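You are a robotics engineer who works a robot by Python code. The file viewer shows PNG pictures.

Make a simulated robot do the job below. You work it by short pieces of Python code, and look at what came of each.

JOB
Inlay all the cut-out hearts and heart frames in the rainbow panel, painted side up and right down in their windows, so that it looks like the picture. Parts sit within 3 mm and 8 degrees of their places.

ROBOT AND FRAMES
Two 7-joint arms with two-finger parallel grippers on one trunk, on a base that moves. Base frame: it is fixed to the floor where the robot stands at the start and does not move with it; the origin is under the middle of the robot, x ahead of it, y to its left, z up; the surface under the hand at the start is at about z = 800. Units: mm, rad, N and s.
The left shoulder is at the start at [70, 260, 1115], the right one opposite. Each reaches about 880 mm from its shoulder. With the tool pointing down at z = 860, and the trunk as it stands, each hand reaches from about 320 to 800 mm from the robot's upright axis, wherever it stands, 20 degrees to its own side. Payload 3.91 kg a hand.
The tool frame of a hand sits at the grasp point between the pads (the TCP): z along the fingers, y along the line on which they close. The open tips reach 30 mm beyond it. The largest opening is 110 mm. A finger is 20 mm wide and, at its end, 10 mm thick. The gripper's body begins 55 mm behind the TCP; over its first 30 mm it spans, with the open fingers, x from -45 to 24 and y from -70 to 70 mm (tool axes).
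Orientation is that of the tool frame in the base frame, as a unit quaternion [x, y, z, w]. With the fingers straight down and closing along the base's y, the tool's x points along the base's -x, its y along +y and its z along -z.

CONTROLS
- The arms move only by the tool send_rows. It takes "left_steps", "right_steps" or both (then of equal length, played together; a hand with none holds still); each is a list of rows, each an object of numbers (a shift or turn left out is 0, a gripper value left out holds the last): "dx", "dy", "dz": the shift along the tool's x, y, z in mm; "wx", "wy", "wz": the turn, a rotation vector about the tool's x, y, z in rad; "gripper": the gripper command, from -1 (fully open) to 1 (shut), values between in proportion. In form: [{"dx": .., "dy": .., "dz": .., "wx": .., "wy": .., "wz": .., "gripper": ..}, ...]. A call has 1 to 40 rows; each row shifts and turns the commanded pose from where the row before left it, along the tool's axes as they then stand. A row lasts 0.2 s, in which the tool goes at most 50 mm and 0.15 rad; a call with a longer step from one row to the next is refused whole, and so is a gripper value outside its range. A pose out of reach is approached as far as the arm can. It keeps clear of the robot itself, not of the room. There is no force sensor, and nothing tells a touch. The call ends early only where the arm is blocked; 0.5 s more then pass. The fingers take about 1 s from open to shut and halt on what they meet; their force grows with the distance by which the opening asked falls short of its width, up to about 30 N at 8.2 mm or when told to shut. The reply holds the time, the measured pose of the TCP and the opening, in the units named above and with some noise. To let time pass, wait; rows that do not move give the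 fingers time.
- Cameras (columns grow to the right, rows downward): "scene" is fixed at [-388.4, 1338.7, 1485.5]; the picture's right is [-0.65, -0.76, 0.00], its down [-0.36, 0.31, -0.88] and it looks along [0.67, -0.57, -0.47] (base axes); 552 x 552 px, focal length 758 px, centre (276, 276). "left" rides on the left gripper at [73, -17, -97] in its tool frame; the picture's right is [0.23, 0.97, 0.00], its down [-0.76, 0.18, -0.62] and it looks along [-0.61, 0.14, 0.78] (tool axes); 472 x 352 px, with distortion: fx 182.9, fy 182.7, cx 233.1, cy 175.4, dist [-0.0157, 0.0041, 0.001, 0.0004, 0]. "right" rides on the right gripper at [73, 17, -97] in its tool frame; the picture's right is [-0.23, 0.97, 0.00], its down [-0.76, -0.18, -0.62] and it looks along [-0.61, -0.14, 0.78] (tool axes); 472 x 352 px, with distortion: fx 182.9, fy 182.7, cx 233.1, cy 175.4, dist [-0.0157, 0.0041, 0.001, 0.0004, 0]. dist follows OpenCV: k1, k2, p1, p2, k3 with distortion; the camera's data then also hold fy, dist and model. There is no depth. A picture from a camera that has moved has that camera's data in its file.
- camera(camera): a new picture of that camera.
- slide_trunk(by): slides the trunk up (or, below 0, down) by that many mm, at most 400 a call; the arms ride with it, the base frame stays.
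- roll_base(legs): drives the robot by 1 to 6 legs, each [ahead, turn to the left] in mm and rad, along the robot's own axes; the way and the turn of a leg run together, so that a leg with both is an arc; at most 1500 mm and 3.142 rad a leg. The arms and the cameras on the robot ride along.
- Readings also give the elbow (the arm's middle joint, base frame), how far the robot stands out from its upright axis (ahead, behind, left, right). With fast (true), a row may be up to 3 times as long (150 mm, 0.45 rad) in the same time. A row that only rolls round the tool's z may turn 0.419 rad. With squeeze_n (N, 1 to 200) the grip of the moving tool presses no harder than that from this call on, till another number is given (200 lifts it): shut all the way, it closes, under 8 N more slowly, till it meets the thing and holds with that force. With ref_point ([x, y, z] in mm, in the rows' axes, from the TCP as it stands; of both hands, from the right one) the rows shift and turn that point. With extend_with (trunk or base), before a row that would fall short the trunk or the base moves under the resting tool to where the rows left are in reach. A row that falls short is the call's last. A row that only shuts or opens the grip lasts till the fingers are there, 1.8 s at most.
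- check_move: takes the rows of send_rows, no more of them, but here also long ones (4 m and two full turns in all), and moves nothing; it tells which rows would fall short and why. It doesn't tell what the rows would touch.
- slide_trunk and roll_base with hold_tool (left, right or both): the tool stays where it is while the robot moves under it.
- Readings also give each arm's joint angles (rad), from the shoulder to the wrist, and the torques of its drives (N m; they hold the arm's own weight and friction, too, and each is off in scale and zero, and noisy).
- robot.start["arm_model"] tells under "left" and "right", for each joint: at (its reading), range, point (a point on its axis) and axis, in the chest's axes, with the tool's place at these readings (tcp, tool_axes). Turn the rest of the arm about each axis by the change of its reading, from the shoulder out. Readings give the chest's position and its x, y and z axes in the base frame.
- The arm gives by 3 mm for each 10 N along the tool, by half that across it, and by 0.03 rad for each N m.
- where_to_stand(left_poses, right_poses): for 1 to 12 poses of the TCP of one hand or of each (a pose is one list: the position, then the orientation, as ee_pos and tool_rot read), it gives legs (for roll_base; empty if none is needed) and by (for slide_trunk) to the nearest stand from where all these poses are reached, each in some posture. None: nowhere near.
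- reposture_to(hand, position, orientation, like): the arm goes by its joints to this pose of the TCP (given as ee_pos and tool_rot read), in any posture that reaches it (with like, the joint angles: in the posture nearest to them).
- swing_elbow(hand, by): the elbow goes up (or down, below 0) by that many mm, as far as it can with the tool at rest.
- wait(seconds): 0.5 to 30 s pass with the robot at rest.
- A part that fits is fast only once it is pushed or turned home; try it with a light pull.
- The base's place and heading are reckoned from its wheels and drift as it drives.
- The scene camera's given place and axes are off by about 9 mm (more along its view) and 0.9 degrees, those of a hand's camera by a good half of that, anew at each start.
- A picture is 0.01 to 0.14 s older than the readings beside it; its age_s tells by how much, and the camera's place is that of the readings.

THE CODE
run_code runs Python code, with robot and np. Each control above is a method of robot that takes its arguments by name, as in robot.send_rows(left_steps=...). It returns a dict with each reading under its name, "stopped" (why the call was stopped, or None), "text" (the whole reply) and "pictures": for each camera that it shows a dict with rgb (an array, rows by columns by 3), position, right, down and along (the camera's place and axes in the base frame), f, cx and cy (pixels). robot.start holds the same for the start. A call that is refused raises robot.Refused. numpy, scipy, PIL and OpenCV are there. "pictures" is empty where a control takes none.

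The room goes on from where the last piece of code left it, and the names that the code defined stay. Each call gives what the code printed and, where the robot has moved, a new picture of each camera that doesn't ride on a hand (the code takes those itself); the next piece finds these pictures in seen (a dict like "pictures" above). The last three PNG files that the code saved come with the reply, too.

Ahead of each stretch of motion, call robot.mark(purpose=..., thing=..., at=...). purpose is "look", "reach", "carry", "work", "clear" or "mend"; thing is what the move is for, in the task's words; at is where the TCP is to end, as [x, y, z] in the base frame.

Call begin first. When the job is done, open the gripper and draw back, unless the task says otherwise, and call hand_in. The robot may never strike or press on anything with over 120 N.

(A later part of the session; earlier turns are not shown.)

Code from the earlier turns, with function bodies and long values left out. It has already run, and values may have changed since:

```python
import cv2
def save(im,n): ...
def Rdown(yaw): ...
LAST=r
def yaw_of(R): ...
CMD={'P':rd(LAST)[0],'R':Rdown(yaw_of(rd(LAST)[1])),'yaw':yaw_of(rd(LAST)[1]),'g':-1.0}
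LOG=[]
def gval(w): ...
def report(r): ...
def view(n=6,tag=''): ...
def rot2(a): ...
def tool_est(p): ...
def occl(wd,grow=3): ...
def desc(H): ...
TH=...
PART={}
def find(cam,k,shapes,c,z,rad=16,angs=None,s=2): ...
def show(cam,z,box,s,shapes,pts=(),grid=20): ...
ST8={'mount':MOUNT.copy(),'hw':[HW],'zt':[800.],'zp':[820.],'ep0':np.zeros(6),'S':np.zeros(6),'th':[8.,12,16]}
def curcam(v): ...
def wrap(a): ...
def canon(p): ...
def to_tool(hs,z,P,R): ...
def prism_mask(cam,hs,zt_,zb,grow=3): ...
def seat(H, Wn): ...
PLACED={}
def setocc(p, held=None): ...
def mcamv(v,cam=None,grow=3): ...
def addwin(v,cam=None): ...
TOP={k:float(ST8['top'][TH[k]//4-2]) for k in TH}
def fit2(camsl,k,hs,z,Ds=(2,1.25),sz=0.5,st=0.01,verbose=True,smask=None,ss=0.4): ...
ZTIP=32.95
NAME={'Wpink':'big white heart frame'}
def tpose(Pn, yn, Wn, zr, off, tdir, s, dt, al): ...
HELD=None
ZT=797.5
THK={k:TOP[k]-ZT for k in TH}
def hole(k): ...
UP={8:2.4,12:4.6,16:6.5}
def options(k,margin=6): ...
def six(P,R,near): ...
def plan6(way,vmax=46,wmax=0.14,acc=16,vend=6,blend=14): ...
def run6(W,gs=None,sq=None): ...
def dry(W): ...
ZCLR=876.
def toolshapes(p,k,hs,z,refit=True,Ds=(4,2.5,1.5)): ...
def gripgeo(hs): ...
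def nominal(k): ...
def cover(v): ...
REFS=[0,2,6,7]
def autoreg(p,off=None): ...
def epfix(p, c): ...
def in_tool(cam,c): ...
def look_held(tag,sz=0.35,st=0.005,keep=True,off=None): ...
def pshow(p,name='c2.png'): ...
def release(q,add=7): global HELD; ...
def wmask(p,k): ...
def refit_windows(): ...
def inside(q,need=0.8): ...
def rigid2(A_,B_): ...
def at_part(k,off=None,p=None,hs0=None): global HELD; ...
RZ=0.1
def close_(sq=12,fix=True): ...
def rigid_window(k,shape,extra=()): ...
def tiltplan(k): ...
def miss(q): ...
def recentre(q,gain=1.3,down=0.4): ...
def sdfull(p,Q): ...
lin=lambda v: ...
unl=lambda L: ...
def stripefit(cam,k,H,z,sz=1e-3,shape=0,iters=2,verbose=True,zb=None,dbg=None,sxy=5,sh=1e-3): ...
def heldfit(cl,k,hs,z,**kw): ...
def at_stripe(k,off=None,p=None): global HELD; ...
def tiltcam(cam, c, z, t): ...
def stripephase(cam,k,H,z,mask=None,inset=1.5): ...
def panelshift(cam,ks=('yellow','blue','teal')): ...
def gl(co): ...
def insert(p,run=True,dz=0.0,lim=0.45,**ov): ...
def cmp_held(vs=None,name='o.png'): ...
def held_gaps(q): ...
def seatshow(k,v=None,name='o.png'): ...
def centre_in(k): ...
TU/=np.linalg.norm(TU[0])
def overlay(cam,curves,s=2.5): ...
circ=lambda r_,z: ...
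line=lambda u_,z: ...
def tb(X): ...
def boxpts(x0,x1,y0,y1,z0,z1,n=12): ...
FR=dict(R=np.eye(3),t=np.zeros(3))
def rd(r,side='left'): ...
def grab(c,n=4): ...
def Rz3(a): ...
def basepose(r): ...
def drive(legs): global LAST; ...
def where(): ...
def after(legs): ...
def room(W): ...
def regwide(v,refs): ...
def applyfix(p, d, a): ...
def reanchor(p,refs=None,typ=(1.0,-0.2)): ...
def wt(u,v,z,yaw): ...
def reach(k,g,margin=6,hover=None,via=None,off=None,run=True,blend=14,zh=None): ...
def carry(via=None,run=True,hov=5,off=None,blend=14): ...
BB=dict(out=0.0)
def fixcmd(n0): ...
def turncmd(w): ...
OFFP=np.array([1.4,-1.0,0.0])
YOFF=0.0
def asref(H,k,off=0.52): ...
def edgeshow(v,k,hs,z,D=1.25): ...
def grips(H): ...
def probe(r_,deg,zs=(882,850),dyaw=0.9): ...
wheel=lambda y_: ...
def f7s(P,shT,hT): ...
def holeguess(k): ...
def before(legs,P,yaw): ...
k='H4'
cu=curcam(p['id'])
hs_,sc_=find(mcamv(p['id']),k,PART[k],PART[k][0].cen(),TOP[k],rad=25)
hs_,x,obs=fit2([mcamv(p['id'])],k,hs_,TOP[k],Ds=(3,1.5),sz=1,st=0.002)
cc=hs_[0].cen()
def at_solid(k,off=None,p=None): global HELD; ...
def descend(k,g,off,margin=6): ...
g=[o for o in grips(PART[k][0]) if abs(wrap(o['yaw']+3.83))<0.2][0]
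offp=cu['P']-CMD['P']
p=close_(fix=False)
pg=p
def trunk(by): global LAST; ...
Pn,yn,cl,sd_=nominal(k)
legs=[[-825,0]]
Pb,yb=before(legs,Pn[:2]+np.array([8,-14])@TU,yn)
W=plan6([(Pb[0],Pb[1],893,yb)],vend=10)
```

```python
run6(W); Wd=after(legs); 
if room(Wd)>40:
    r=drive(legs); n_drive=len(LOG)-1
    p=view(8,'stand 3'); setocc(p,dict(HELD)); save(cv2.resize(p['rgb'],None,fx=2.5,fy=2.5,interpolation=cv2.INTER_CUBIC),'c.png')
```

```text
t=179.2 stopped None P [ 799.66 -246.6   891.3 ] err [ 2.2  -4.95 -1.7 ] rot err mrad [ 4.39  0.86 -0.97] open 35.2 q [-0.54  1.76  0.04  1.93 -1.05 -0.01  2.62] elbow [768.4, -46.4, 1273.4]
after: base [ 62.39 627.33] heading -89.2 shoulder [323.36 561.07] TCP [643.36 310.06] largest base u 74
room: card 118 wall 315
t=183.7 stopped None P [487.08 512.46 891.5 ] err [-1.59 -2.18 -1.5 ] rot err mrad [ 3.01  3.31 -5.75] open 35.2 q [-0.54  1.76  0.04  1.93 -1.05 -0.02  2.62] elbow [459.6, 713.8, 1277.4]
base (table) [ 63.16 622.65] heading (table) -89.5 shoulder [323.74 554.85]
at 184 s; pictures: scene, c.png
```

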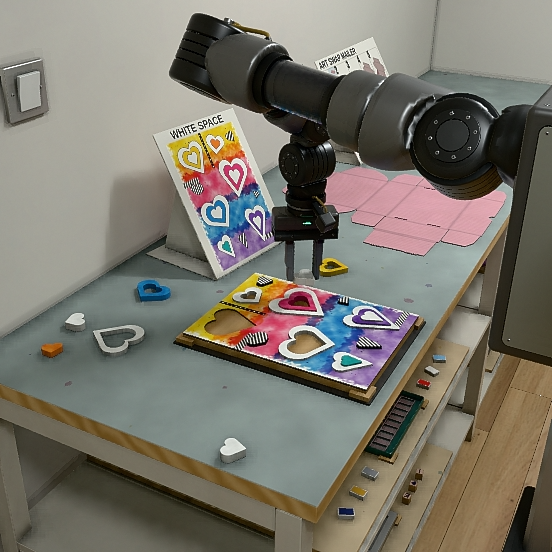

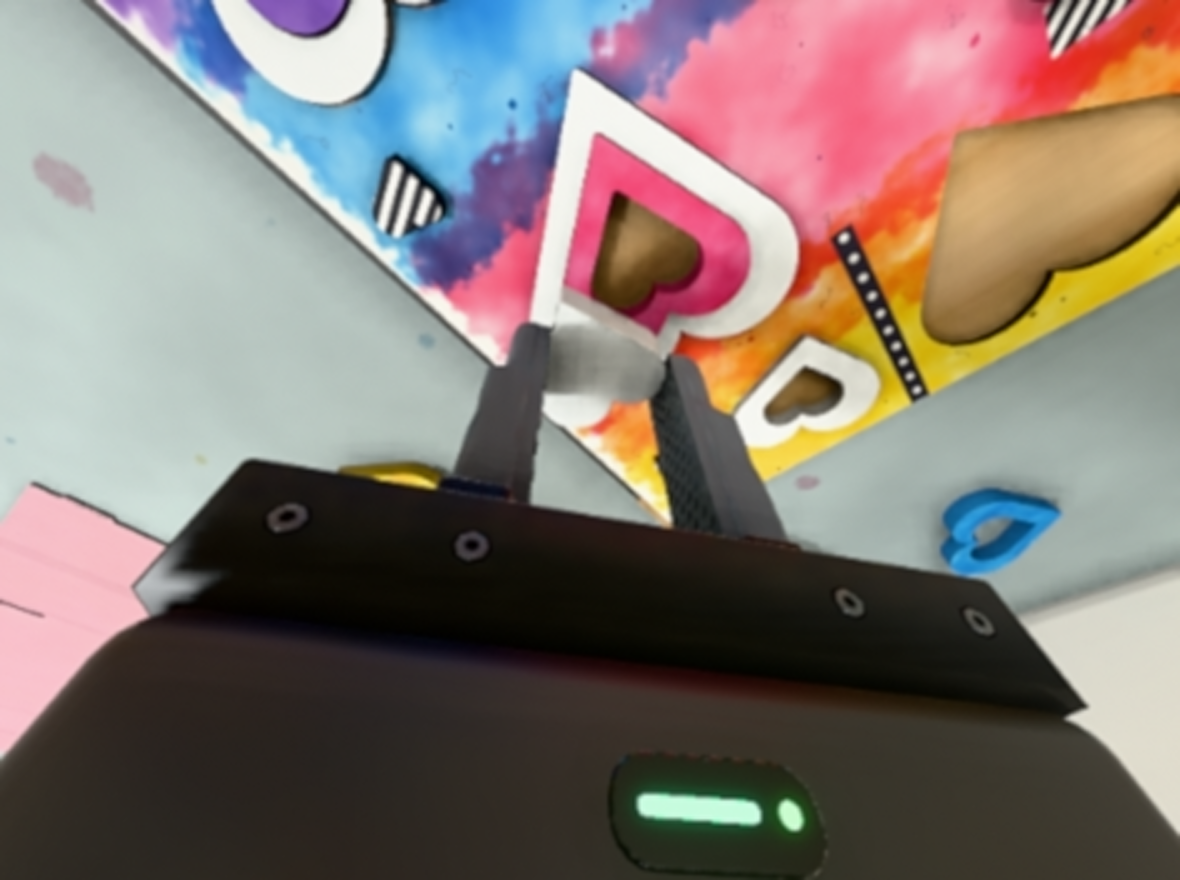

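```python
v=p['id']; ST8['v',v]=np.zeros(6); c=reanchor(p,typ=(0.5,0.0))
cm=mcamv(v); cm['mask']=occl(p['open'])|prism_mask(canon(p),HELD['hs'],HELD['z']+0.5,HELD['z']-THK[k]-0.5,3)
def remeasure(q_,cm,apply=True):
    d_=PLACED[q_]; BB['out']=-0.3; h2,x,obs=fit2([cm],q_,d_['hs'],d_['z'],Ds=(2,1.25),sz=0.1,st=0.001); BB['out']=0
    print(q_,'opening moved by',h2[-1].cen()-d_['hs'][-1].cen())
    if apply: d_['hs']=h2
    return h2
for q_ in ('Wpink','pink','Worange'): remeasure(q_,cm,apply=False)
cc=PLACED['pink']['hs'][1].cen(); save(show(cm,PLACED['pink']['z'],(cc[0]-50,cc[0]+50,cc[1]-50,cc[1]+50),10,[(H,PLACED['pink']['z'],(0,0,255)) for H in PLACED['pink']['hs']],[]),'o.png')
cmp_held((pg,p),'d.png')
```

```text
12 {'prior': (6, 0.33), 'pair7': (56, 0.68), 'pair6': (52, 0.51), 'pair28': (34, 1.21), 'pair2': (76, 1.22)} [ 2.38 -1.68 -0.16  0.49  0.12 -4.26] sd [0.05 0.05 0.06 0.54 0.61 0.22]
5 {'prior': (6, 0.29), 'pair7': (52, 0.56), 'pair6': (54, 0.44), 'pair28': (36, 0.97), 'pair2': (70, 1.33)} [ 2.35 -1.57 -0.06 -0.69 -0.18 -3.97] sd [0.06 0.05 0.06 0.55 0.7  0.24]
1.5 {'prior': (6, 0.37), 'pair7': (52, 0.63), 'pair6': (52, 0.63), 'pair28': (46, 1.16), 'pair2': (70, 1.23)} [ 2.4  -1.57 -0.08 -0.51  0.53 -4.02] sd [0.06 0.05 0.06 0.53 0.64 0.24]
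reg 85 {'prior': (6, 0.32), 'pair7': (52, 0.63), 'pair6': (52, 0.62), 'pair28': (46, 1.16), 'pair2': (70, 1.22)} dv [ 0.5   0.   -0.08 -0.53  0.48 -0.01] sd [0.06 0.05 0.06 0.53 0.64 0.24] true-cmd [-1.57 -2.46 -2.07] [ 4.34  3.71 -4.64]
base (table) [ 65.66 622.82] heading (table) -89.7 shoulder [325.96 553.96]
fit2 Wpink d [ 0.06 -0.22] ang mrad -0.3 dz -0.12 tilt mrad [-0.31 -0.42] n [160, 113] sd [0.05 0.04 1.44 0.09 0.99 0.98]
Wpink opening moved by [ 0.06 -0.22]
fit2 pink d [0.26 0.28] ang mrad 1.2 dz 0.07 tilt mrad [-0.01  0.19] n [161, 113] sd [0.05 0.04 2.05 0.09 0.99 0.99]
pink opening moved by [0.26 0.28]
fit2 Worange d [-0.04  0.27] ang mrad -5.7 dz -0.01 tilt mrad [ 0.08 -0.29] n [132, 89] sd [0.1  0.07 6.01 0.1  0.98 0.98]
Worange opening moved by [-0.04  0.28]
at 184 s; pictures: o.png, d.png
```

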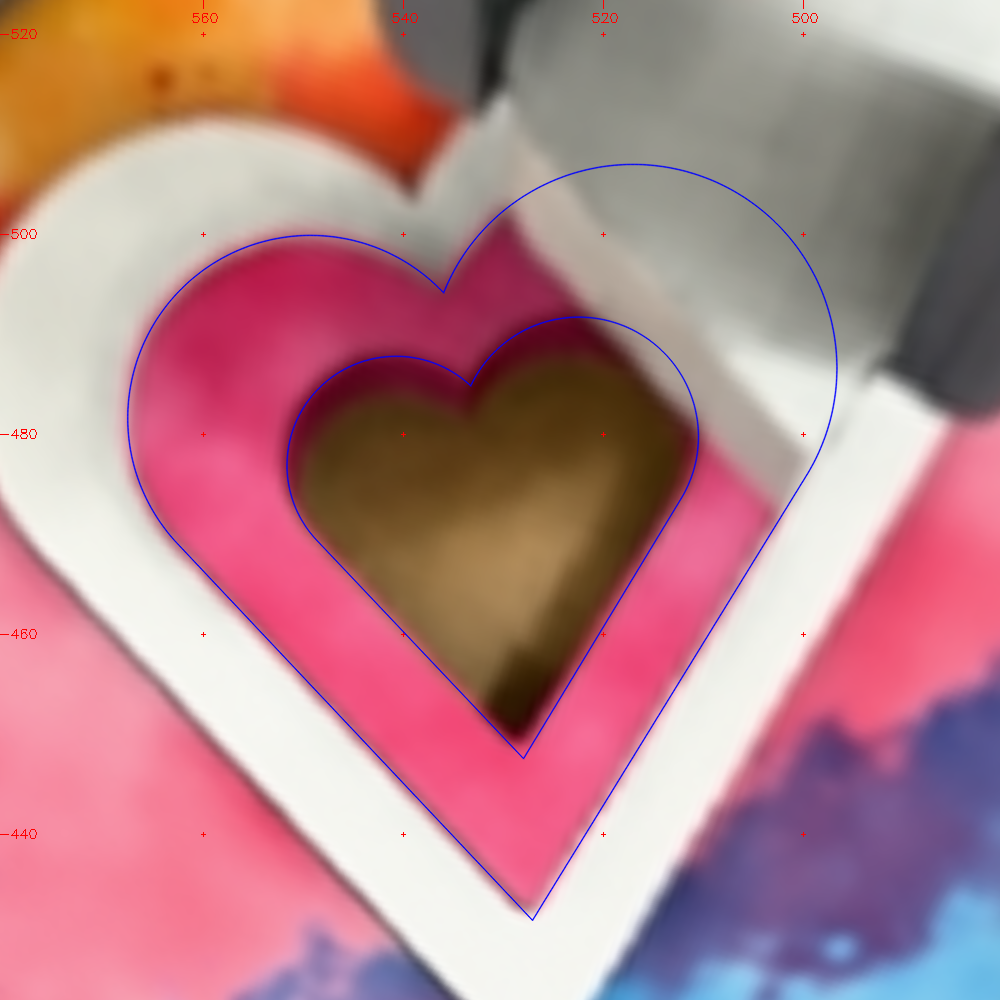

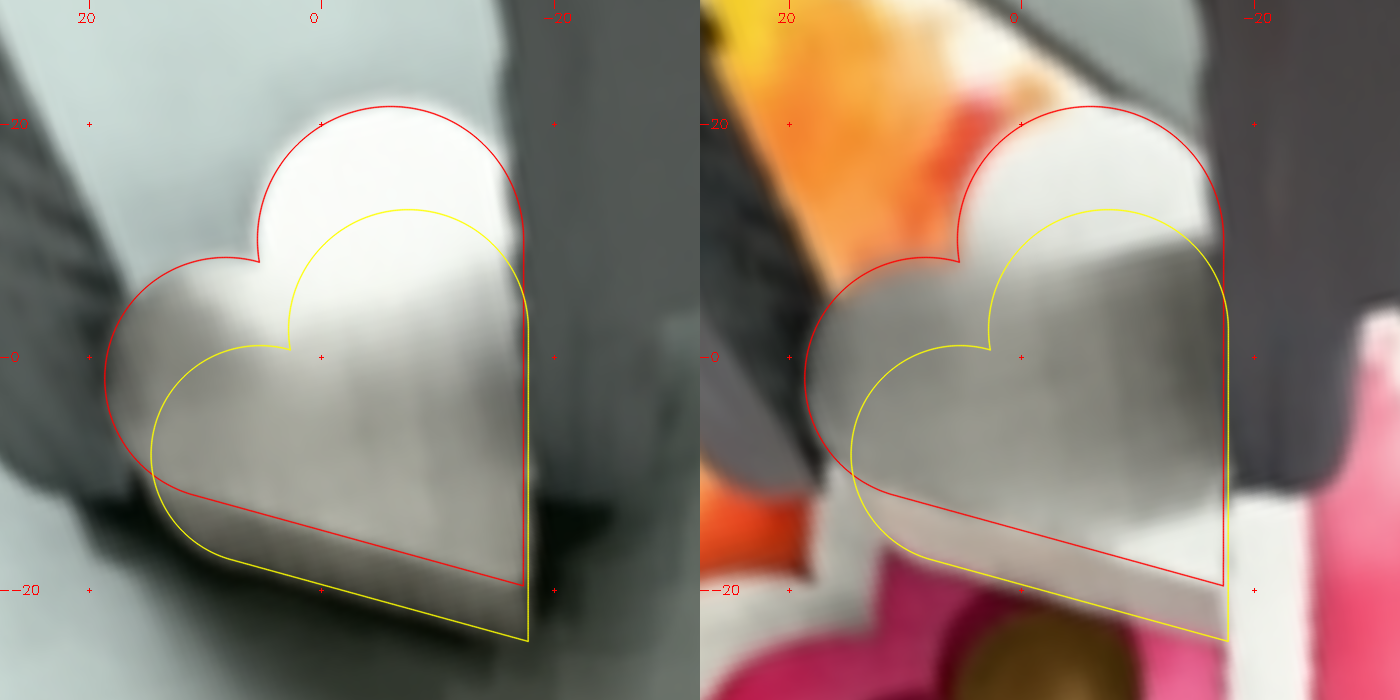

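```python
PLACED['pink']['hs']=[H.moved(np.array([0.18,0.19]),0) for H in PLACED['pink']['hs']]
CMD['P']=CMD['P']+[-1.57,-2.46,-1.9]; turncmd(np.array([3.8,2.6,-3.5])*1e-3); OFFW=np.zeros(3); OFFP=np.zeros(3); YOFF=0.0; REFS.append(p['id']); addwin(p['id']); refit_windows()
def carry(via=None,run=True,hov=5,off=None,blend=14):
    k=HELD['k']; Wn,zr=hole(k); Pn,yn,cl,sd_=nominal(k); tp=dict(tiltplan(k),**HELD.get('tp',{})); off=OFFW if off is None else off; print('play %.2f rms %.2f'%(cl,sd_),tp)
    P1,R1=tpose(Pn-off,yn-YOFF,Wn,zr,off,tp['b'],tp['s0'],-hov,tp['al']); w=six(P1,R1,yn); P=CMD['P']; zc=ZCLR+UP[TH[k]]; near=np.linalg.norm(w[:2]-P[:2])<45
    way=([(P[0],P[1],zc+2,CMD['yaw'])] if P[2]<zc-12 else [])+(via or [])+[np.r_[w[:2],w[2]+6 if near else max(zc,w[2]+12),w[3:]],w]
    W=plan6(way,vend=6,blend=blend)
    if not run: print(len(W),dry(W)); room(W); return W
    robot.mark(purpose='carry',thing=NAME[k],at=[float(a) for a in Pn-[0,0,tp['d2']]]); run6(W)
W=carry(run=False); print(W[:,:4])
if 'every row' in dry(W): carry(); p=look_held('hover',keep=False); X=held_gaps(p); cmp_held((pg,p)); insert(p,run=False)
```

```text
window yellow changed by 0.20 cen [506.94 666.04] axis 35.1 c1 [ 59.91 -19.01] r1 22.98 c2 [58.83 22.34] r2 26.36 e [0. 0.] area 4956
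play 0.52 rms 0.00 {'al': np.float64(0.11840683580565672), 'd1': 2.4, 'd2': np.float64(4.575172834758686), 's0': 1.4842704855739313, 'sc': np.float64(-0.9096757713661917), 'b': array([-0.99, -0.11])}
4 every row is in reach
room: card 152 wall 332
[[485.05 515.47 887.72  -0.55]
 [475.91 526.76 879.84  -0.55]
 [471.28 532.47 873.7   -0.54]
 [471.18 532.59 869.84  -0.54]]
play 0.52 rms 0.00 {'al': np.float64(0.11840683580565672), 'd1': 2.4, 'd2': np.float64(4.575172834758686), 's0': 1.4842704855739313, 'sc': np.float64(-0.9096757713661917), 'b': array([-0.99, -0.11])}
t=184.9 stopped None P [469.98 532.39 870.7 ] err [-1.2  -0.2   0.86] rot err mrad [ 3.93 -1.19  2.4 ] open 35.2 q [-0.45  1.68 -0.07  2.07 -1.09 -0.27  2.71] elbow [458.6, 734.6, 1250.5]
reg 86 {'prior': (6, 0.79), 'pair6': (78, 0.6), 'pair7': (70, 0.5), 'pair2': (96, 1.27)} dv [ 0.25  0.68 -0.5   0.12  0.21 -1.54] sd [0.03 0.03 0.04 0.35 0.45 0.22] true-cmd [-0.79  0.29 -0.13] [ 2.13 -1.44  0.27]
fit2 H4 d [-0.23 -0.31] ang mrad -4.6 dz 0.03 tilt mrad [ 0.83 -1.15] n [21, 19] sd [ 0.19  0.25 10.54  0.32  4.86  4.95]
gap   [0.42 1.05 0.97 0.9  0.77 0.54 0.28 0.79 0.45 0.19 0.18 0.44 0.43 0.42]
depth [-4.92 -5.88 -6.85 -7.82 -9.   -9.85 -9.74 -9.21 -9.65 -9.53 -8.6  -7.56 -6.66 -5.76]
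offset at the part [-0.74  0.37 -0.15] yaw 0.0003
by the grip measurement:
gap   [ 0.64  1.32  1.29  1.23  0.75  0.19 -0.14  0.55  0.17 -0.15  0.01  0.54  0.58  0.61]
depth [-4.93 -5.9  -6.86 -7.83 -9.   -9.86 -9.75 -9.23 -9.68 -9.56 -8.63 -7.6  -6.69 -5.78]
fingers over rim [7.61 5.31 3.21 3.21 3.21 3.1  2.98 0.8 ]
at 185 s; pictures: scene, o.png
```

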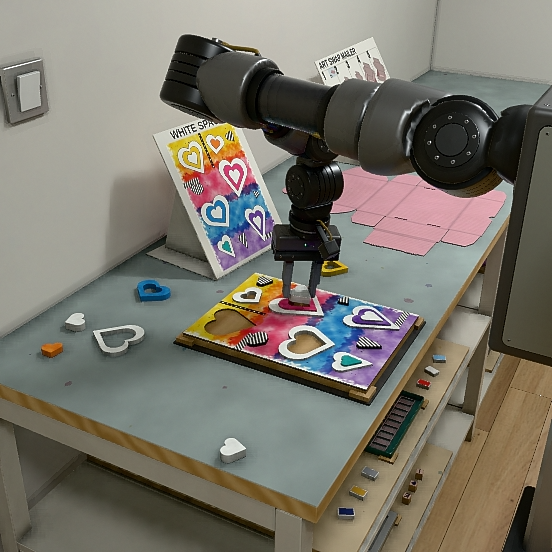

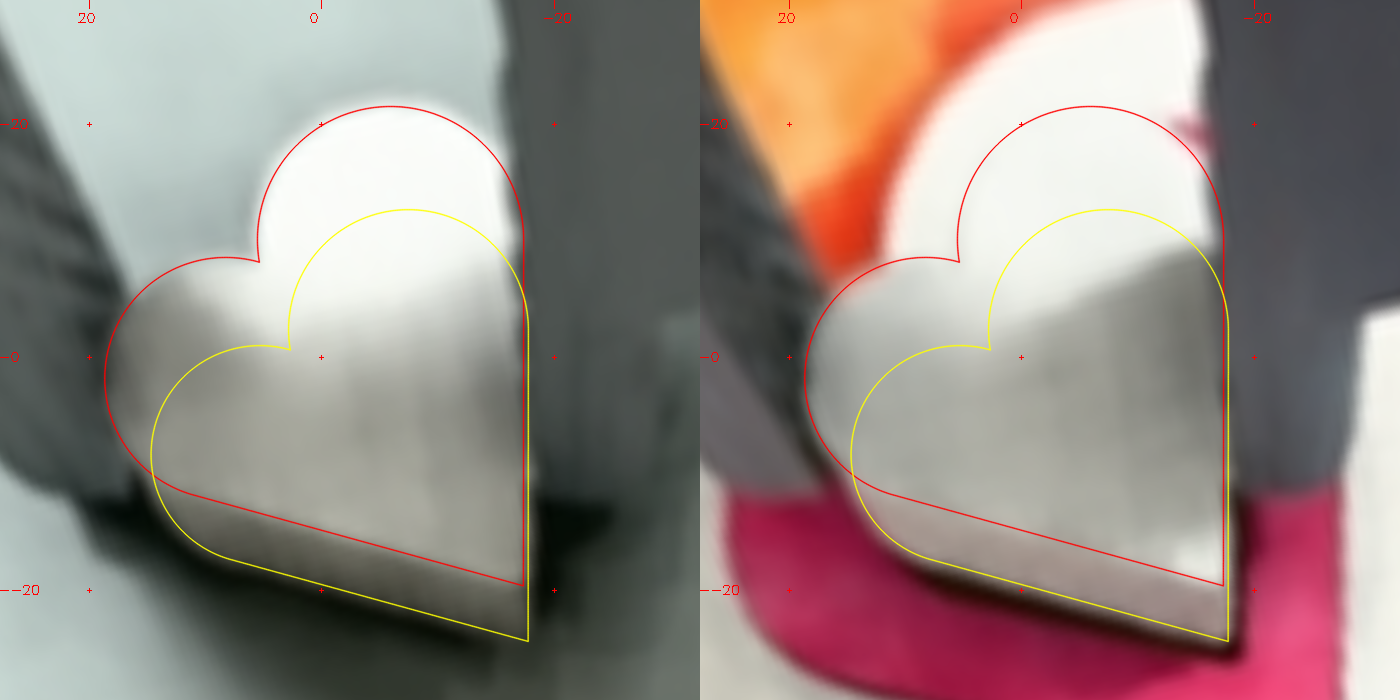

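```python
insert(p,dz=-0.4); q=look_held('in',sz=1,st=0.02,keep=False,off=p['off']); X=held_gaps(q); cmp_held()
```

```text
fingers over rim [7.61 5.31 3.21 3.21 3.21 3.1  2.98 1.2 ]
t=186.7 stopped None P [473.98 533.79 858.8 ] err [-0.83  1.27  0.9 ] rot err mrad [ 3.85 -1.08 -0.87] open 35.2 q [-0.51  1.67 -0.04  1.96 -1.03 -0.12  2.6 ] elbow [458.6, 733.3, 1251.5]
reg 87 {'prior': (6, 0.6), 'pair7': (72, 0.31), 'pair6': (72, 0.44), 'pair2': (84, 1.1)} dv [ 0.74 -0.12  0.36 -1.3   0.27 -0.45] sd [0.03 0.03 0.04 0.45 0.54 0.22] true-cmd [-0.12  0.38  0.32] [ 3.42 -0.64 -0.73]
fit2 H4 d [ 0.05 -0.24] ang mrad -13.3 dz -0.08 tilt mrad [17.12  4.71] n [42, 54] sd [ 0.23  0.13  9.11  0.29  7.23 15.85]
gap   [0.49 0.68 0.54 0.38 0.28 0.35 0.55 0.78 0.1  0.32 0.69 0.89 0.75 0.62]
depth [4.24 4.08 3.92 3.75 3.58 3.48 3.53 3.62 3.57 3.61 3.77 3.91 4.02 4.13]
offset at the part [-0.1   0.53  0.29] yaw -0.0007
by the grip measurement:
gap   [0.64 0.79 0.78 0.75 0.47 0.24 0.21 0.59 0.22 0.2  0.42 0.67 0.66 0.65]
depth [3.74 3.75 3.76 3.78 3.77 3.74 3.71 3.7  3.68 3.65 3.64 3.66 3.69 3.71]
at 187 s; pictures: scene, o.png
```

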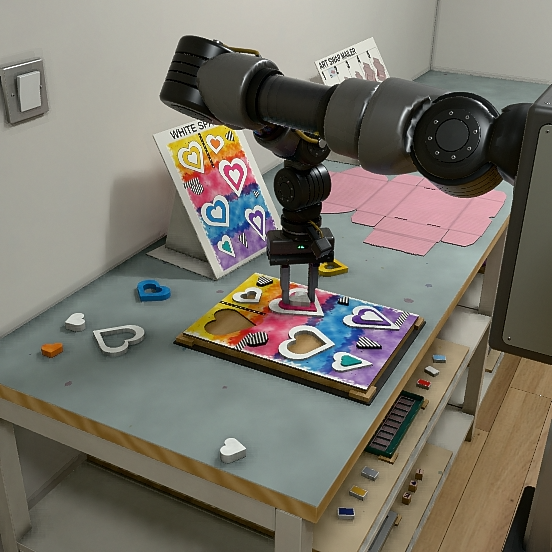

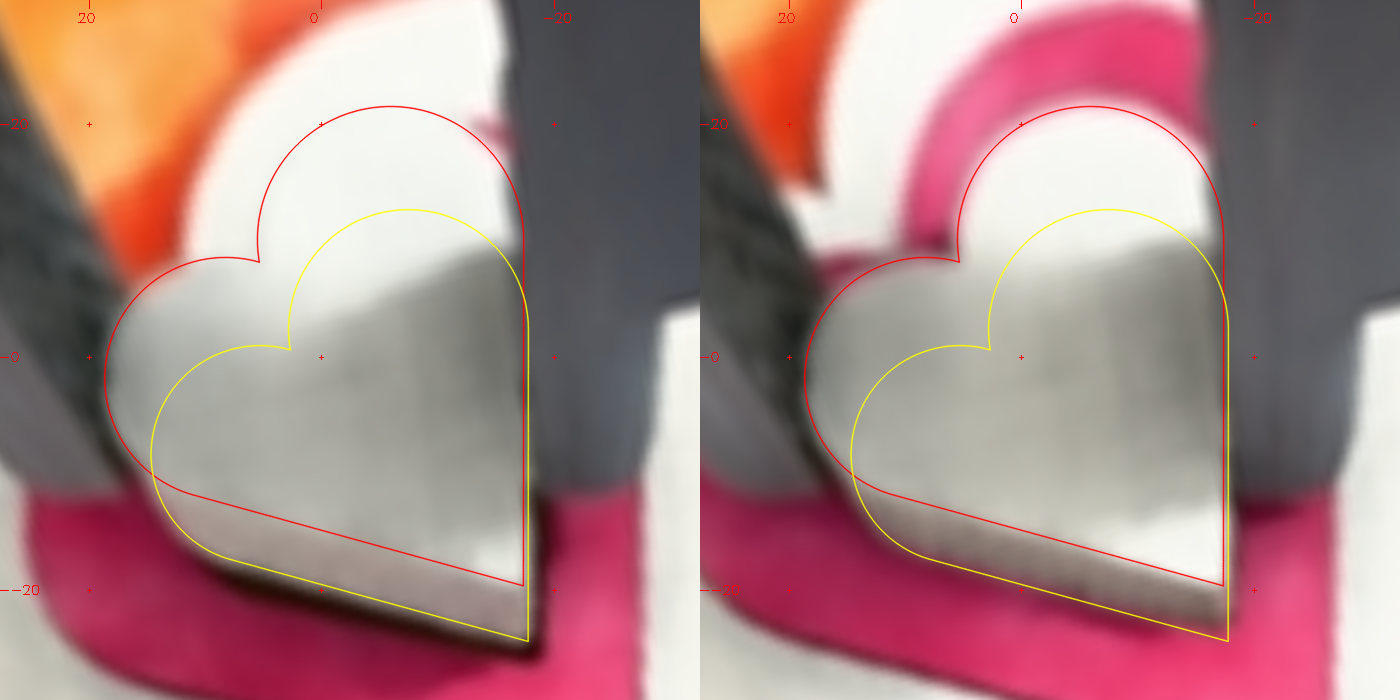

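```python
def f7(P):
    b_,h=basepose(LAST); b_=(FR['R']@b_+FR['t'])[:2]; hd=h+yaw_of(FR['R']@Rdown(0)); d=np.array(P[:2])-b_-rot2(hd)@[70,260]
    a=wrap(np.arctan2(d[1],d[0])-hd); return 2.87-a-hd+0.18*(a>1.0)+(np.hypot(*d)-400)*0.0009
ok=release(q); print(ok); seatshow(k)
k='Wyellow'; op=options(k); g=op[0]; g['yaw']=-0.25+wrap(g['yaw']+0.25); W=reach(k,g,run=False); print(np.c_[tb(W),W[:,2:4]])
```

```text
t=187.5 stopped None P [473.98 533.59 858.9 ] err [-0.83  1.07  1.  ] rot err mrad [ 1.93 -0.54 -0.87] open 42.6 q [-0.49  1.68 -0.06  1.96 -1.02 -0.11  2.6 ] elbow [458.6, 733.3, 1251.5]
reg 88 {'prior': (6, 0.41), 'pair7': (72, 0.27), 'pair6': (72, 0.48), 'pair2': (84, 1.08)} dv [ 0.73  0.15 -0.02 -0.7  -0.27 -0.51] sd [0.03 0.03 0.04 0.44 0.53 0.22] true-cmd [-0.12  0.49  0.01] [ 2.36 -0.94 -0.7 ]
fit2 H4 d [ 0.29 -0.4 ] ang mrad -16.2 dz -0.46 tilt mrad [ -0.77 -25.23] n [89, 69] sd [ 0.16  0.1   5.65  0.3  11.66 11.4 ]
H4 top against its seated height: mean -0.46 min -0.99 max 0.02 least gap -0.12
True
Wyellow 0 cam on lobe side yaw -0.25 -> -3.20 q7 2.6 -> -0.2 w 80.2 foot 32/58 off -5.1 table 38.4 H2 panel 32.0 Worange
Wyellow 1 cam on tip side yaw -3.40 -> -6.35 q7 -0.6 -> -3.4 w 80.2 foot 32/58 off -5.1 table 38.4 H2 panel 32.3 Worange
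Wyellow 2 cam on tip side yaw -1.93 -> -4.88 q7 0.8 -> -1.9 w 77.9 foot 29/57 off -9.5 table 29.7 H2 panel 14.1 S_round
Wyellow 3 cam on lobe side yaw 1.21 -> -1.74 q7 4.0 -> 1.3 w 77.9 foot 29/57 off -9.5 table 29.8 H2 panel 14.2 S_round
12 every row is in reach
room: card 148 wall 119
[[635.83 323.64 867.04  -0.54]
 [648.68 336.36 878.66  -0.53]
 [676.8  364.18 878.54  -0.49]
 [707.89 394.96 877.43  -0.45]
 [738.98 425.73 876.32  -0.41]
 [770.07 456.51 875.21  -0.37]
 [801.17 487.28 874.1   -0.33]
 [832.26 518.05 872.99  -0.29]
 [855.81 541.36 867.25  -0.26]
 [860.08 545.59 848.48  -0.25]
 [860.08 545.59 837.35  -0.25]
 [860.08 545.59 833.35  -0.25]]
at 187 s; pictures: scene, c2.png, o.png
```

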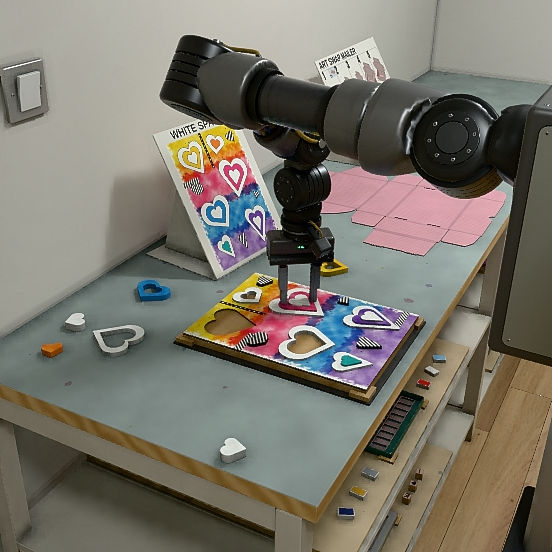

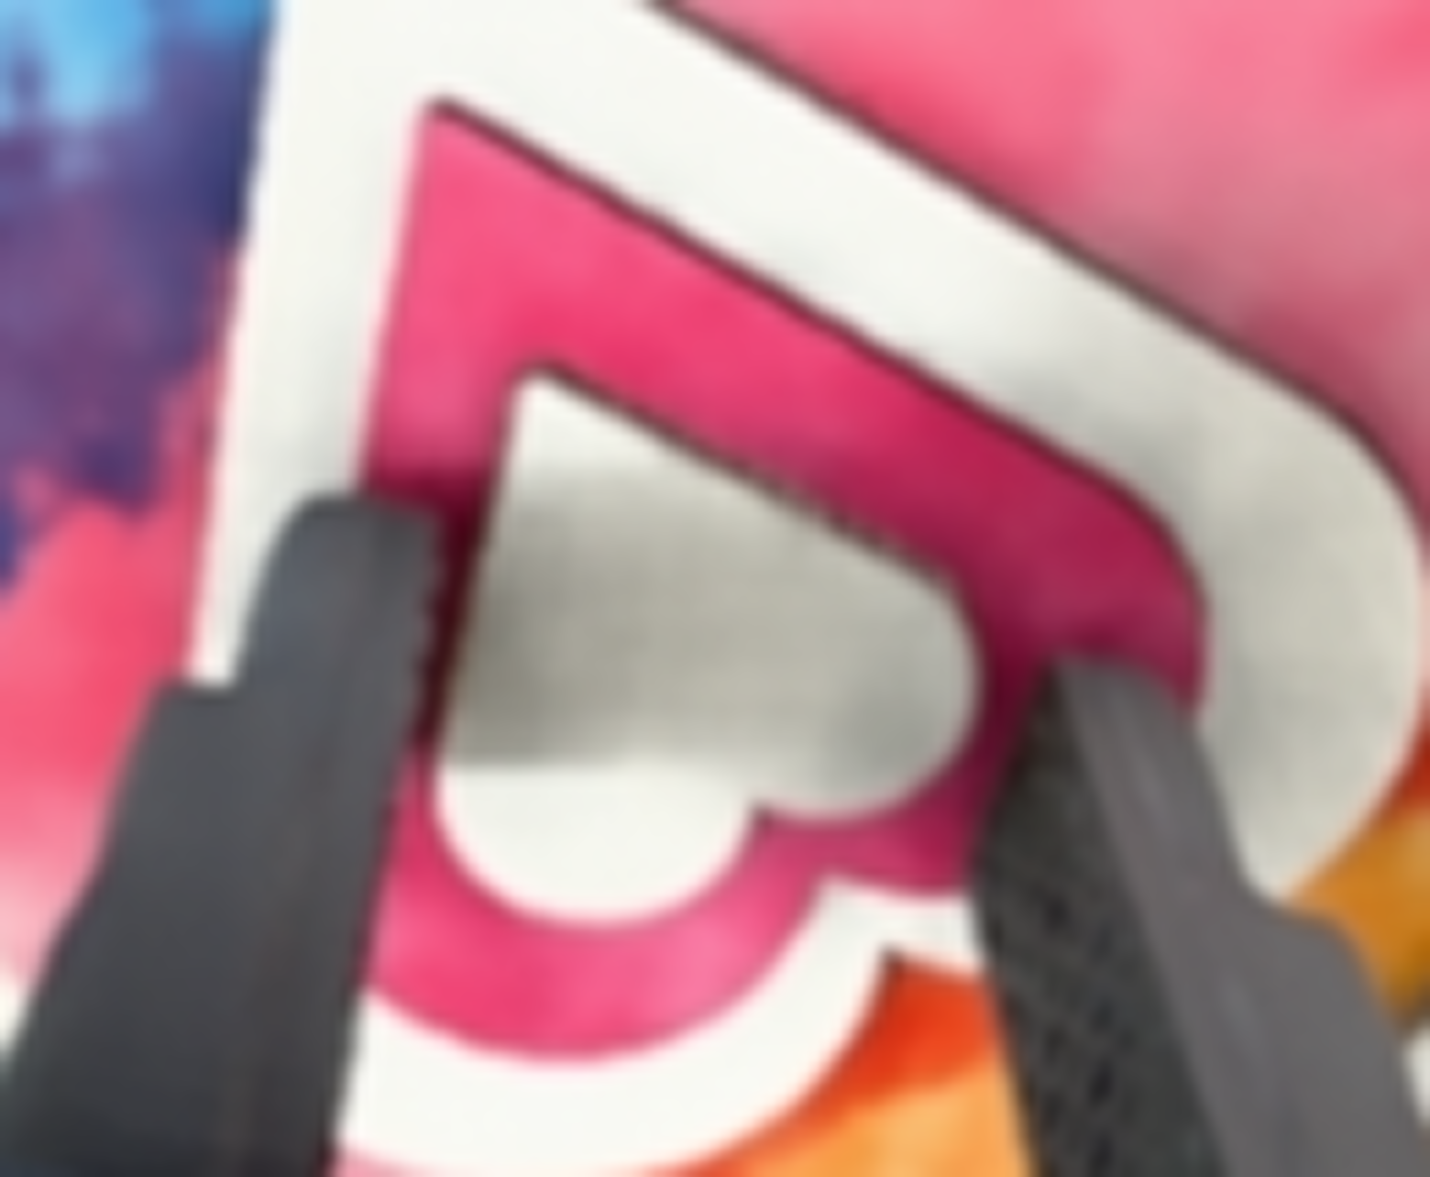

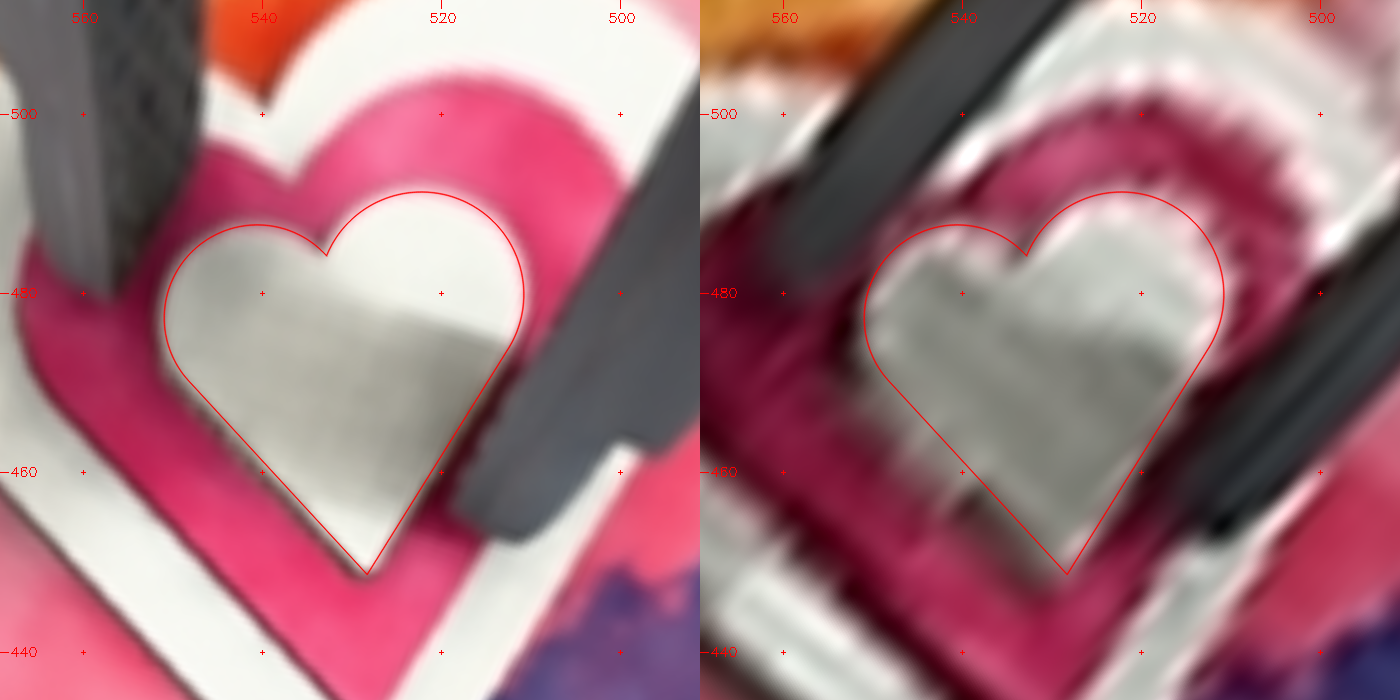

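```python
OFFP=np.array([0,0.3,-0.6]); OFFW=np.array([-0.3,0.3,0]); reach(k,g); p=at_part(k); print(seat(HELD['hs'][0],hole(k)[0])); pY=p; save(cv2.resize(p['rgb'],None,fx=2.5,fy=2.5,interpolation=cv2.INTER_CUBIC),'c.png')
```

```text
t=190.3 stopped None P [603.08 821.44 834.  ] err [-0.03  0.97  0.05] rot err mrad [-0.25 -1.98 -0.04] open 92.1 q [ 0.09  1.81 -1.57  1.36 -0.11  0.44  2.46] elbow [438.7, 777.0, 1287.8]
fit2 Wyellow d [-0.57  0.59] ang mrad 3.4 dz 0.00 tilt mrad [ 0. -0.] n [184, 159] sd [0.03 0.04 1.62 0.   0.01 0.01]
fit2 Wyellow d [-0.13 -0.28] ang mrad -7.3 dz 0.19 tilt mrad [-0.51 -1.02] n [184] sd [0.05 0.06 1.89 0.13 1.8  1.81]
part higher than planned: by readings -1.17, by size -0.51, taken -0.62
part Wyellow d [-0.03 -0.01] ang mrad 0.5 dz 0.00 tilt mrad [ 0. -0.] n 343 rms px 0.17
   0 185 / 240 rms 0.11 cen [-5.86  5.96] axis -141.8 c1 [ 58.54 -18.99] r1 22.54 c2 [57.25 22.26] r2 26.00 e [0. 0.] area 4806
   1 159 / 202 rms 0.15 cen [-4.57  7.09] axis -141.0 c1 [ 42.24 -13.16] r1 16.42 c2 [42.  15.8] r2 18.72 e [0. 0.] area 2492
grip centre off [-0.23  0.23] yaw off -0.022 width 79.6
(array([512.85, 660.13]), np.float64(3.084951037819177), np.float64(0.5398377457098639), np.float64(0.12710388010425847))
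at 190 s; pictures: scene, o.png, c.png
```

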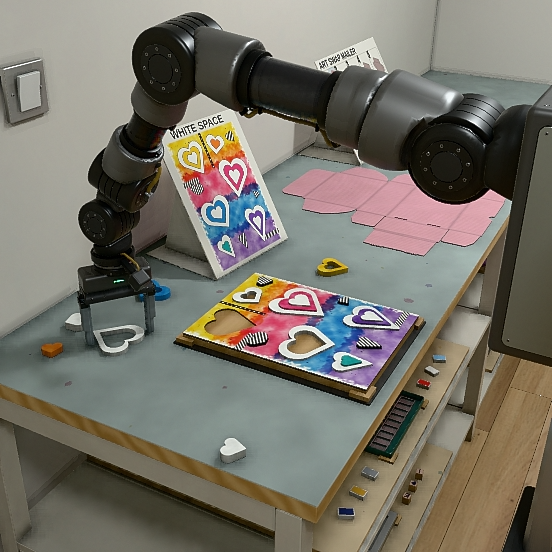

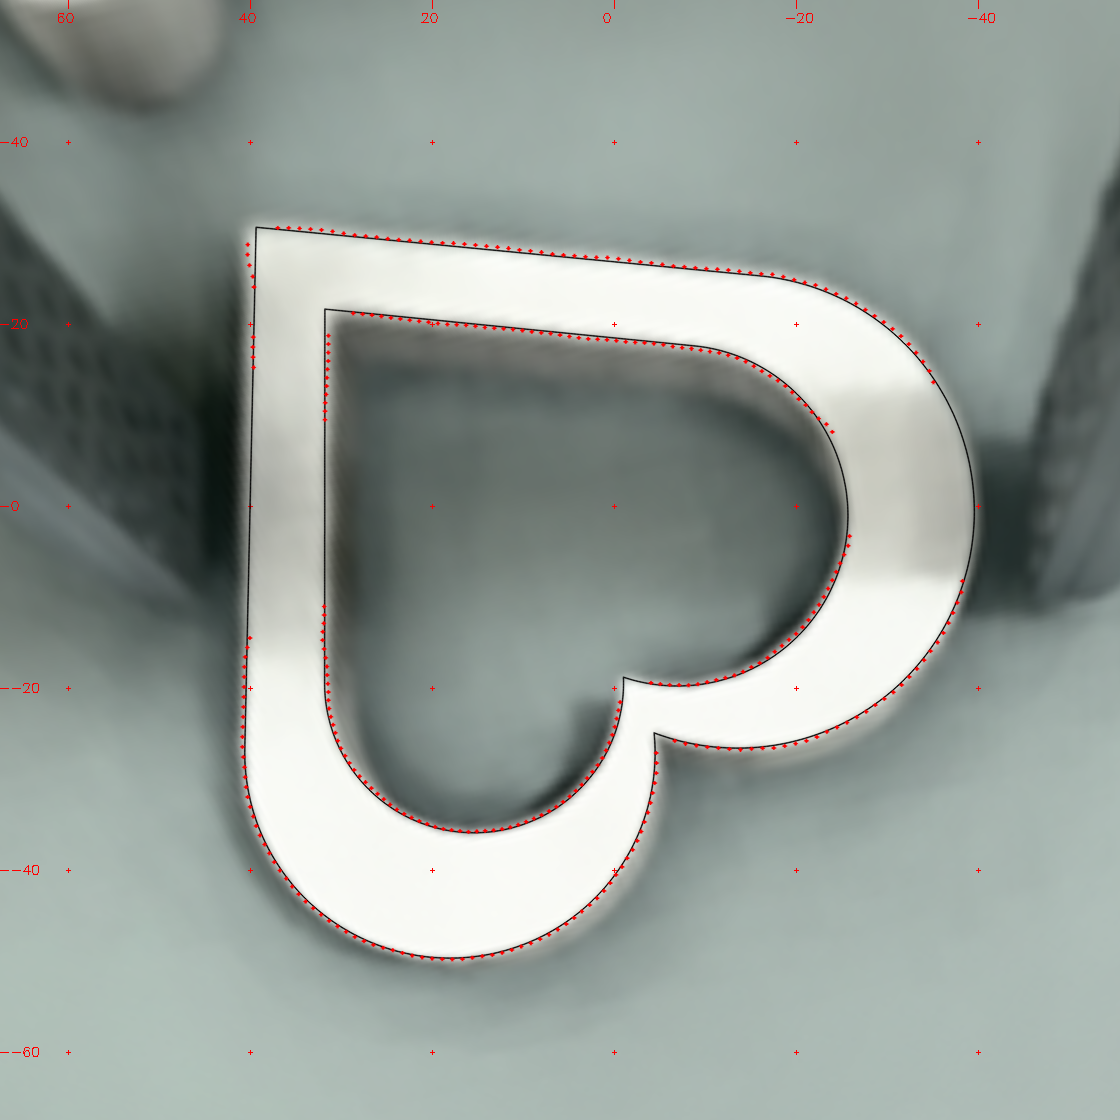

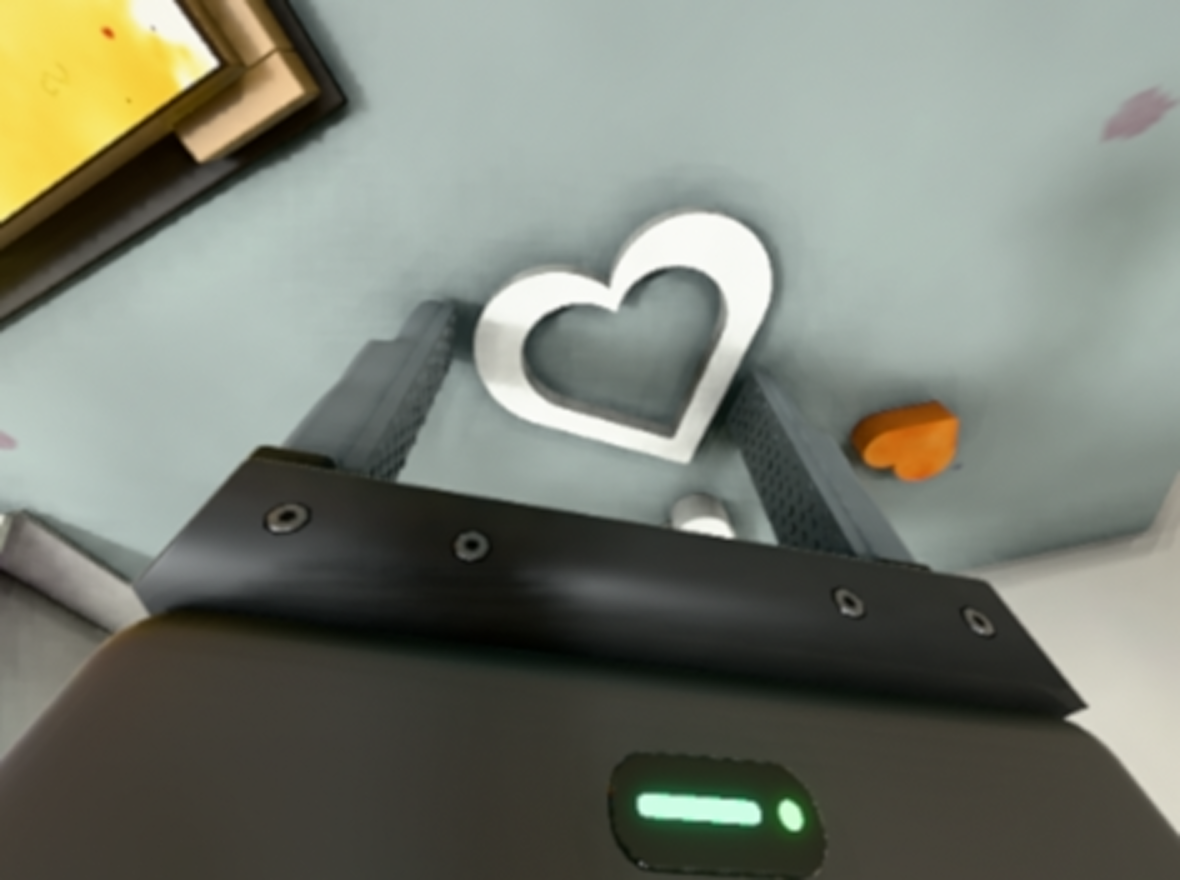

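```python
ref=asref(HELD['hs'][0],k); h2,x,obs=fit2([canon(p)],k,[ref],HELD['z'],Ds=(1.5,1.25),sz=1e-3,st=1e-5); HELD['hs']=[h2[0],HELD['hs'][1]]; gripgeo(HELD['hs'])
p=close_(fix=False); pg=p; HELD['yaw1']=g['yaw']+g['a']; W=carry(run=False); print(np.c_[tb(W),W[:,2:4]][::2])
if 'every row' in dry(W) and abs(HELD['w']-79.4)<2 and room(W)>30: carry(); p=look_held('hover'); cmp_held((pg,p)); print(tiltplan(k)); insert(p,run=False)
```

```text
fit2 Wyellow d [-0.    0.09] ang mrad 1.5 dz 0.00 tilt mrad [-0. -0.] n [184] sd [0.04 0.05 1.82 0.   0.01 0.01]
grip centre off [-0.46  0.33] yaw off -0.011 width 79.7
t=191.6 stopped None P [603.08 821.04 834.3 ] err [-0.03  0.57  0.35] rot err mrad [ 1.73 -2.24 -0.04] open 79.5 q [ 0.09  1.81 -1.57  1.36 -0.11  0.45  2.46] elbow [435.7, 778.6, 1289.1]
fit2 Wyellow d [ 0.16 -0.12] ang mrad -10.8 dz -0.04 tilt mrad [ 0.04 -2.19] n [169, 143] sd [0.05 0.05 1.84 0.11 2.29 2.41]
grip centre off [-0.36  0.32] yaw off -0.011 width 79.7
fingertips above underside 3.56
play 0.52 rms 0.00 {'al': np.float64(0.05234080101201761), 'd1': 2.0, 'd2': np.float64(2.756509905829998), 's0': 1.337155981370988, 'sc': np.float64(-0.8442915472759946), 'b': array([-0.78, -0.62])}
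26 every row is in reach
room: card 142 wall 119
[[859.98 545.31 843.47  -0.25]
 [853.95 541.2  880.82  -0.37]
 [839.93 531.63 880.63  -0.65]
 [825.91 522.05 880.44  -0.93]
 [811.89 512.48 880.25  -1.21]
 [797.87 502.91 880.07  -1.48]
 [783.85 493.34 879.88  -1.76]
 [769.83 483.77 879.69  -2.04]
 [755.81 474.2  879.5   -2.32]
 [741.79 464.62 879.31  -2.59]
 [727.77 455.05 879.12  -2.87]
 [715.32 446.55 878.82  -3.12]
 [711.18 443.73 865.24  -3.2 ]]
room: card 142 wall 119
play 0.52 rms 0.00 {'al': np.float64(0.05234080101201761), 'd1': 2.0, 'd2': np.float64(2.756509905829998), 's0': 1.337155981370988, 'sc': np.float64(-0.8442915472759946), 'b': array([-0.78, -0.62])}
t=197.2 stopped None P [501.33 672.28 861.3 ] err [-0.06  0.5   0.23] rot err mrad [-1.66 -1.85 -1.93] open 79.5 q [-0.61  2.11 -0.93  1.98  0.01 -0.02 -0.13] elbow [447.4, 654.3, 1360.0]
reg 91 {'prior': (6, 0.86), 'pair34': (32, 0.65), 'pair28': (32, 0.89), 'pair2': (52, 1.26)} dv [ 2.83  0.45 -0.3   0.63  0.78 -1.24] sd [0.08 0.05 0.08 0.46 0.68 0.44] true-cmd [ 2.82 -0.04  0.12] [ 0.1  -0.01 -3.58]
fit2 Wyellow d [0.14 0.15] ang mrad 1.9 dz -0.32 tilt mrad [ 4.4  -1.04] n [160, 140, 127, 110] sd [0.04 0.06 2.22 0.07 2.12 2.57]
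gap   [ 1.19  1.14  1.1   0.42 -2.52 -3.38 -1.73  0.14 -3.45 -2.08  0.96  3.87  4.41  4.39]
depth [-4.95 -5.64 -6.32 -7.01 -7.93 -8.72 -8.81 -8.47 -9.03 -9.23 -8.57 -7.51 -6.62 -5.76]
offset at the part [2.74 0.02 0.12] yaw -0.0036
{'al': np.float64(0.05234080101201761), 'd1': 2.0, 'd2': np.float64(3.0796540944753703), 's0': 1.337155981370988, 'sc': np.float64(-0.8442915472759946), 'b': array([-0.78, -0.62])}
fingers over rim [6.41 4.11 2.41 2.41 2.41 2.15 1.88 0.8 ]
at 197 s; pictures: scene, o.png
```

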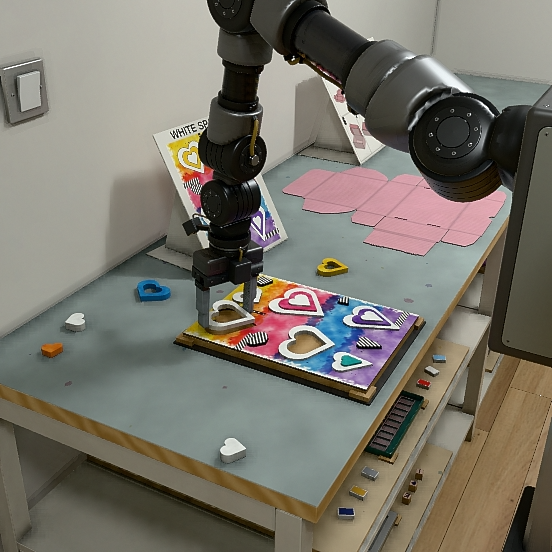

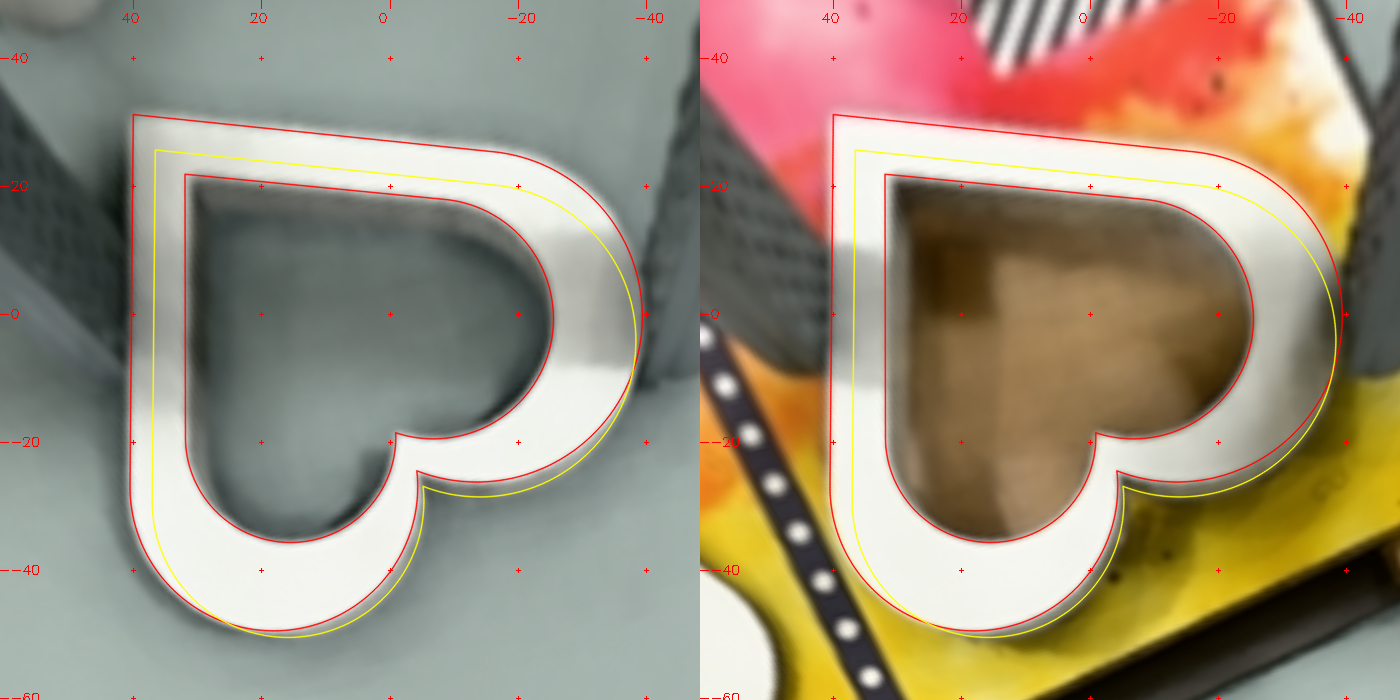

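```python
insert(p,d2=2.5); q=look_held('in',sz=1,st=0.02,keep=False,off=p['off']); X=held_gaps(q); cmp_held()
```

```text
fingers over rim [6.41 4.11 2.41 2.41 2.41 2.15 1.88 1.38]
t=198.9 stopped None P [498.23 673.18 850.6 ] err [-0.55  0.76 -0.58] rot err mrad [ 0.06  2.   -3.48] open 79.5 q [-0.61  2.07 -0.94  1.94  0.03  0.04 -0.15] elbow [448.4, 665.4, 1351.9]
reg 92 {'prior': (6, 0.86), 'pair34': (32, 0.7), 'pair88': (30, 0.7), 'pair2': (46, 1.08)} dv [ 3.7   0.56  0.13 -0.33 -4.44  0.54] sd [0.07 0.04 0.07 0.39 0.66 0.4 ] true-cmd [2.76 0.2  0.15] [ 0.16 -2.61 -2.89]
fit2 Wyellow d [-0.09 -0.08] ang mrad -0.9 dz 0.18 tilt mrad [ 3.32 -1.95] n [165, 142, 131, 120] sd [0.04 0.06 2.17 0.08 2.33 2.87]
gap   [0.49 0.6  0.59 0.59 0.57 0.52 0.46 0.95 0.52 0.46 0.44 0.48 0.5  0.49]
depth [2.32 2.34 2.35 2.37 2.36 2.32 2.28 2.26 2.23 2.18 2.16 2.19 2.23 2.28]
offset at the part [2.78 0.26 0.1 ] yaw -0.0029
by the grip measurement:
gap   [0.44 0.51 0.52 0.54 0.61 0.61 0.55 1.06 0.64 0.58 0.49 0.41 0.41 0.42]
depth [2.56 2.51 2.46 2.41 2.36 2.35 2.37 2.4  2.4  2.42 2.48 2.52 2.54 2.55]
at 199 s; pictures: scene, o.png
```

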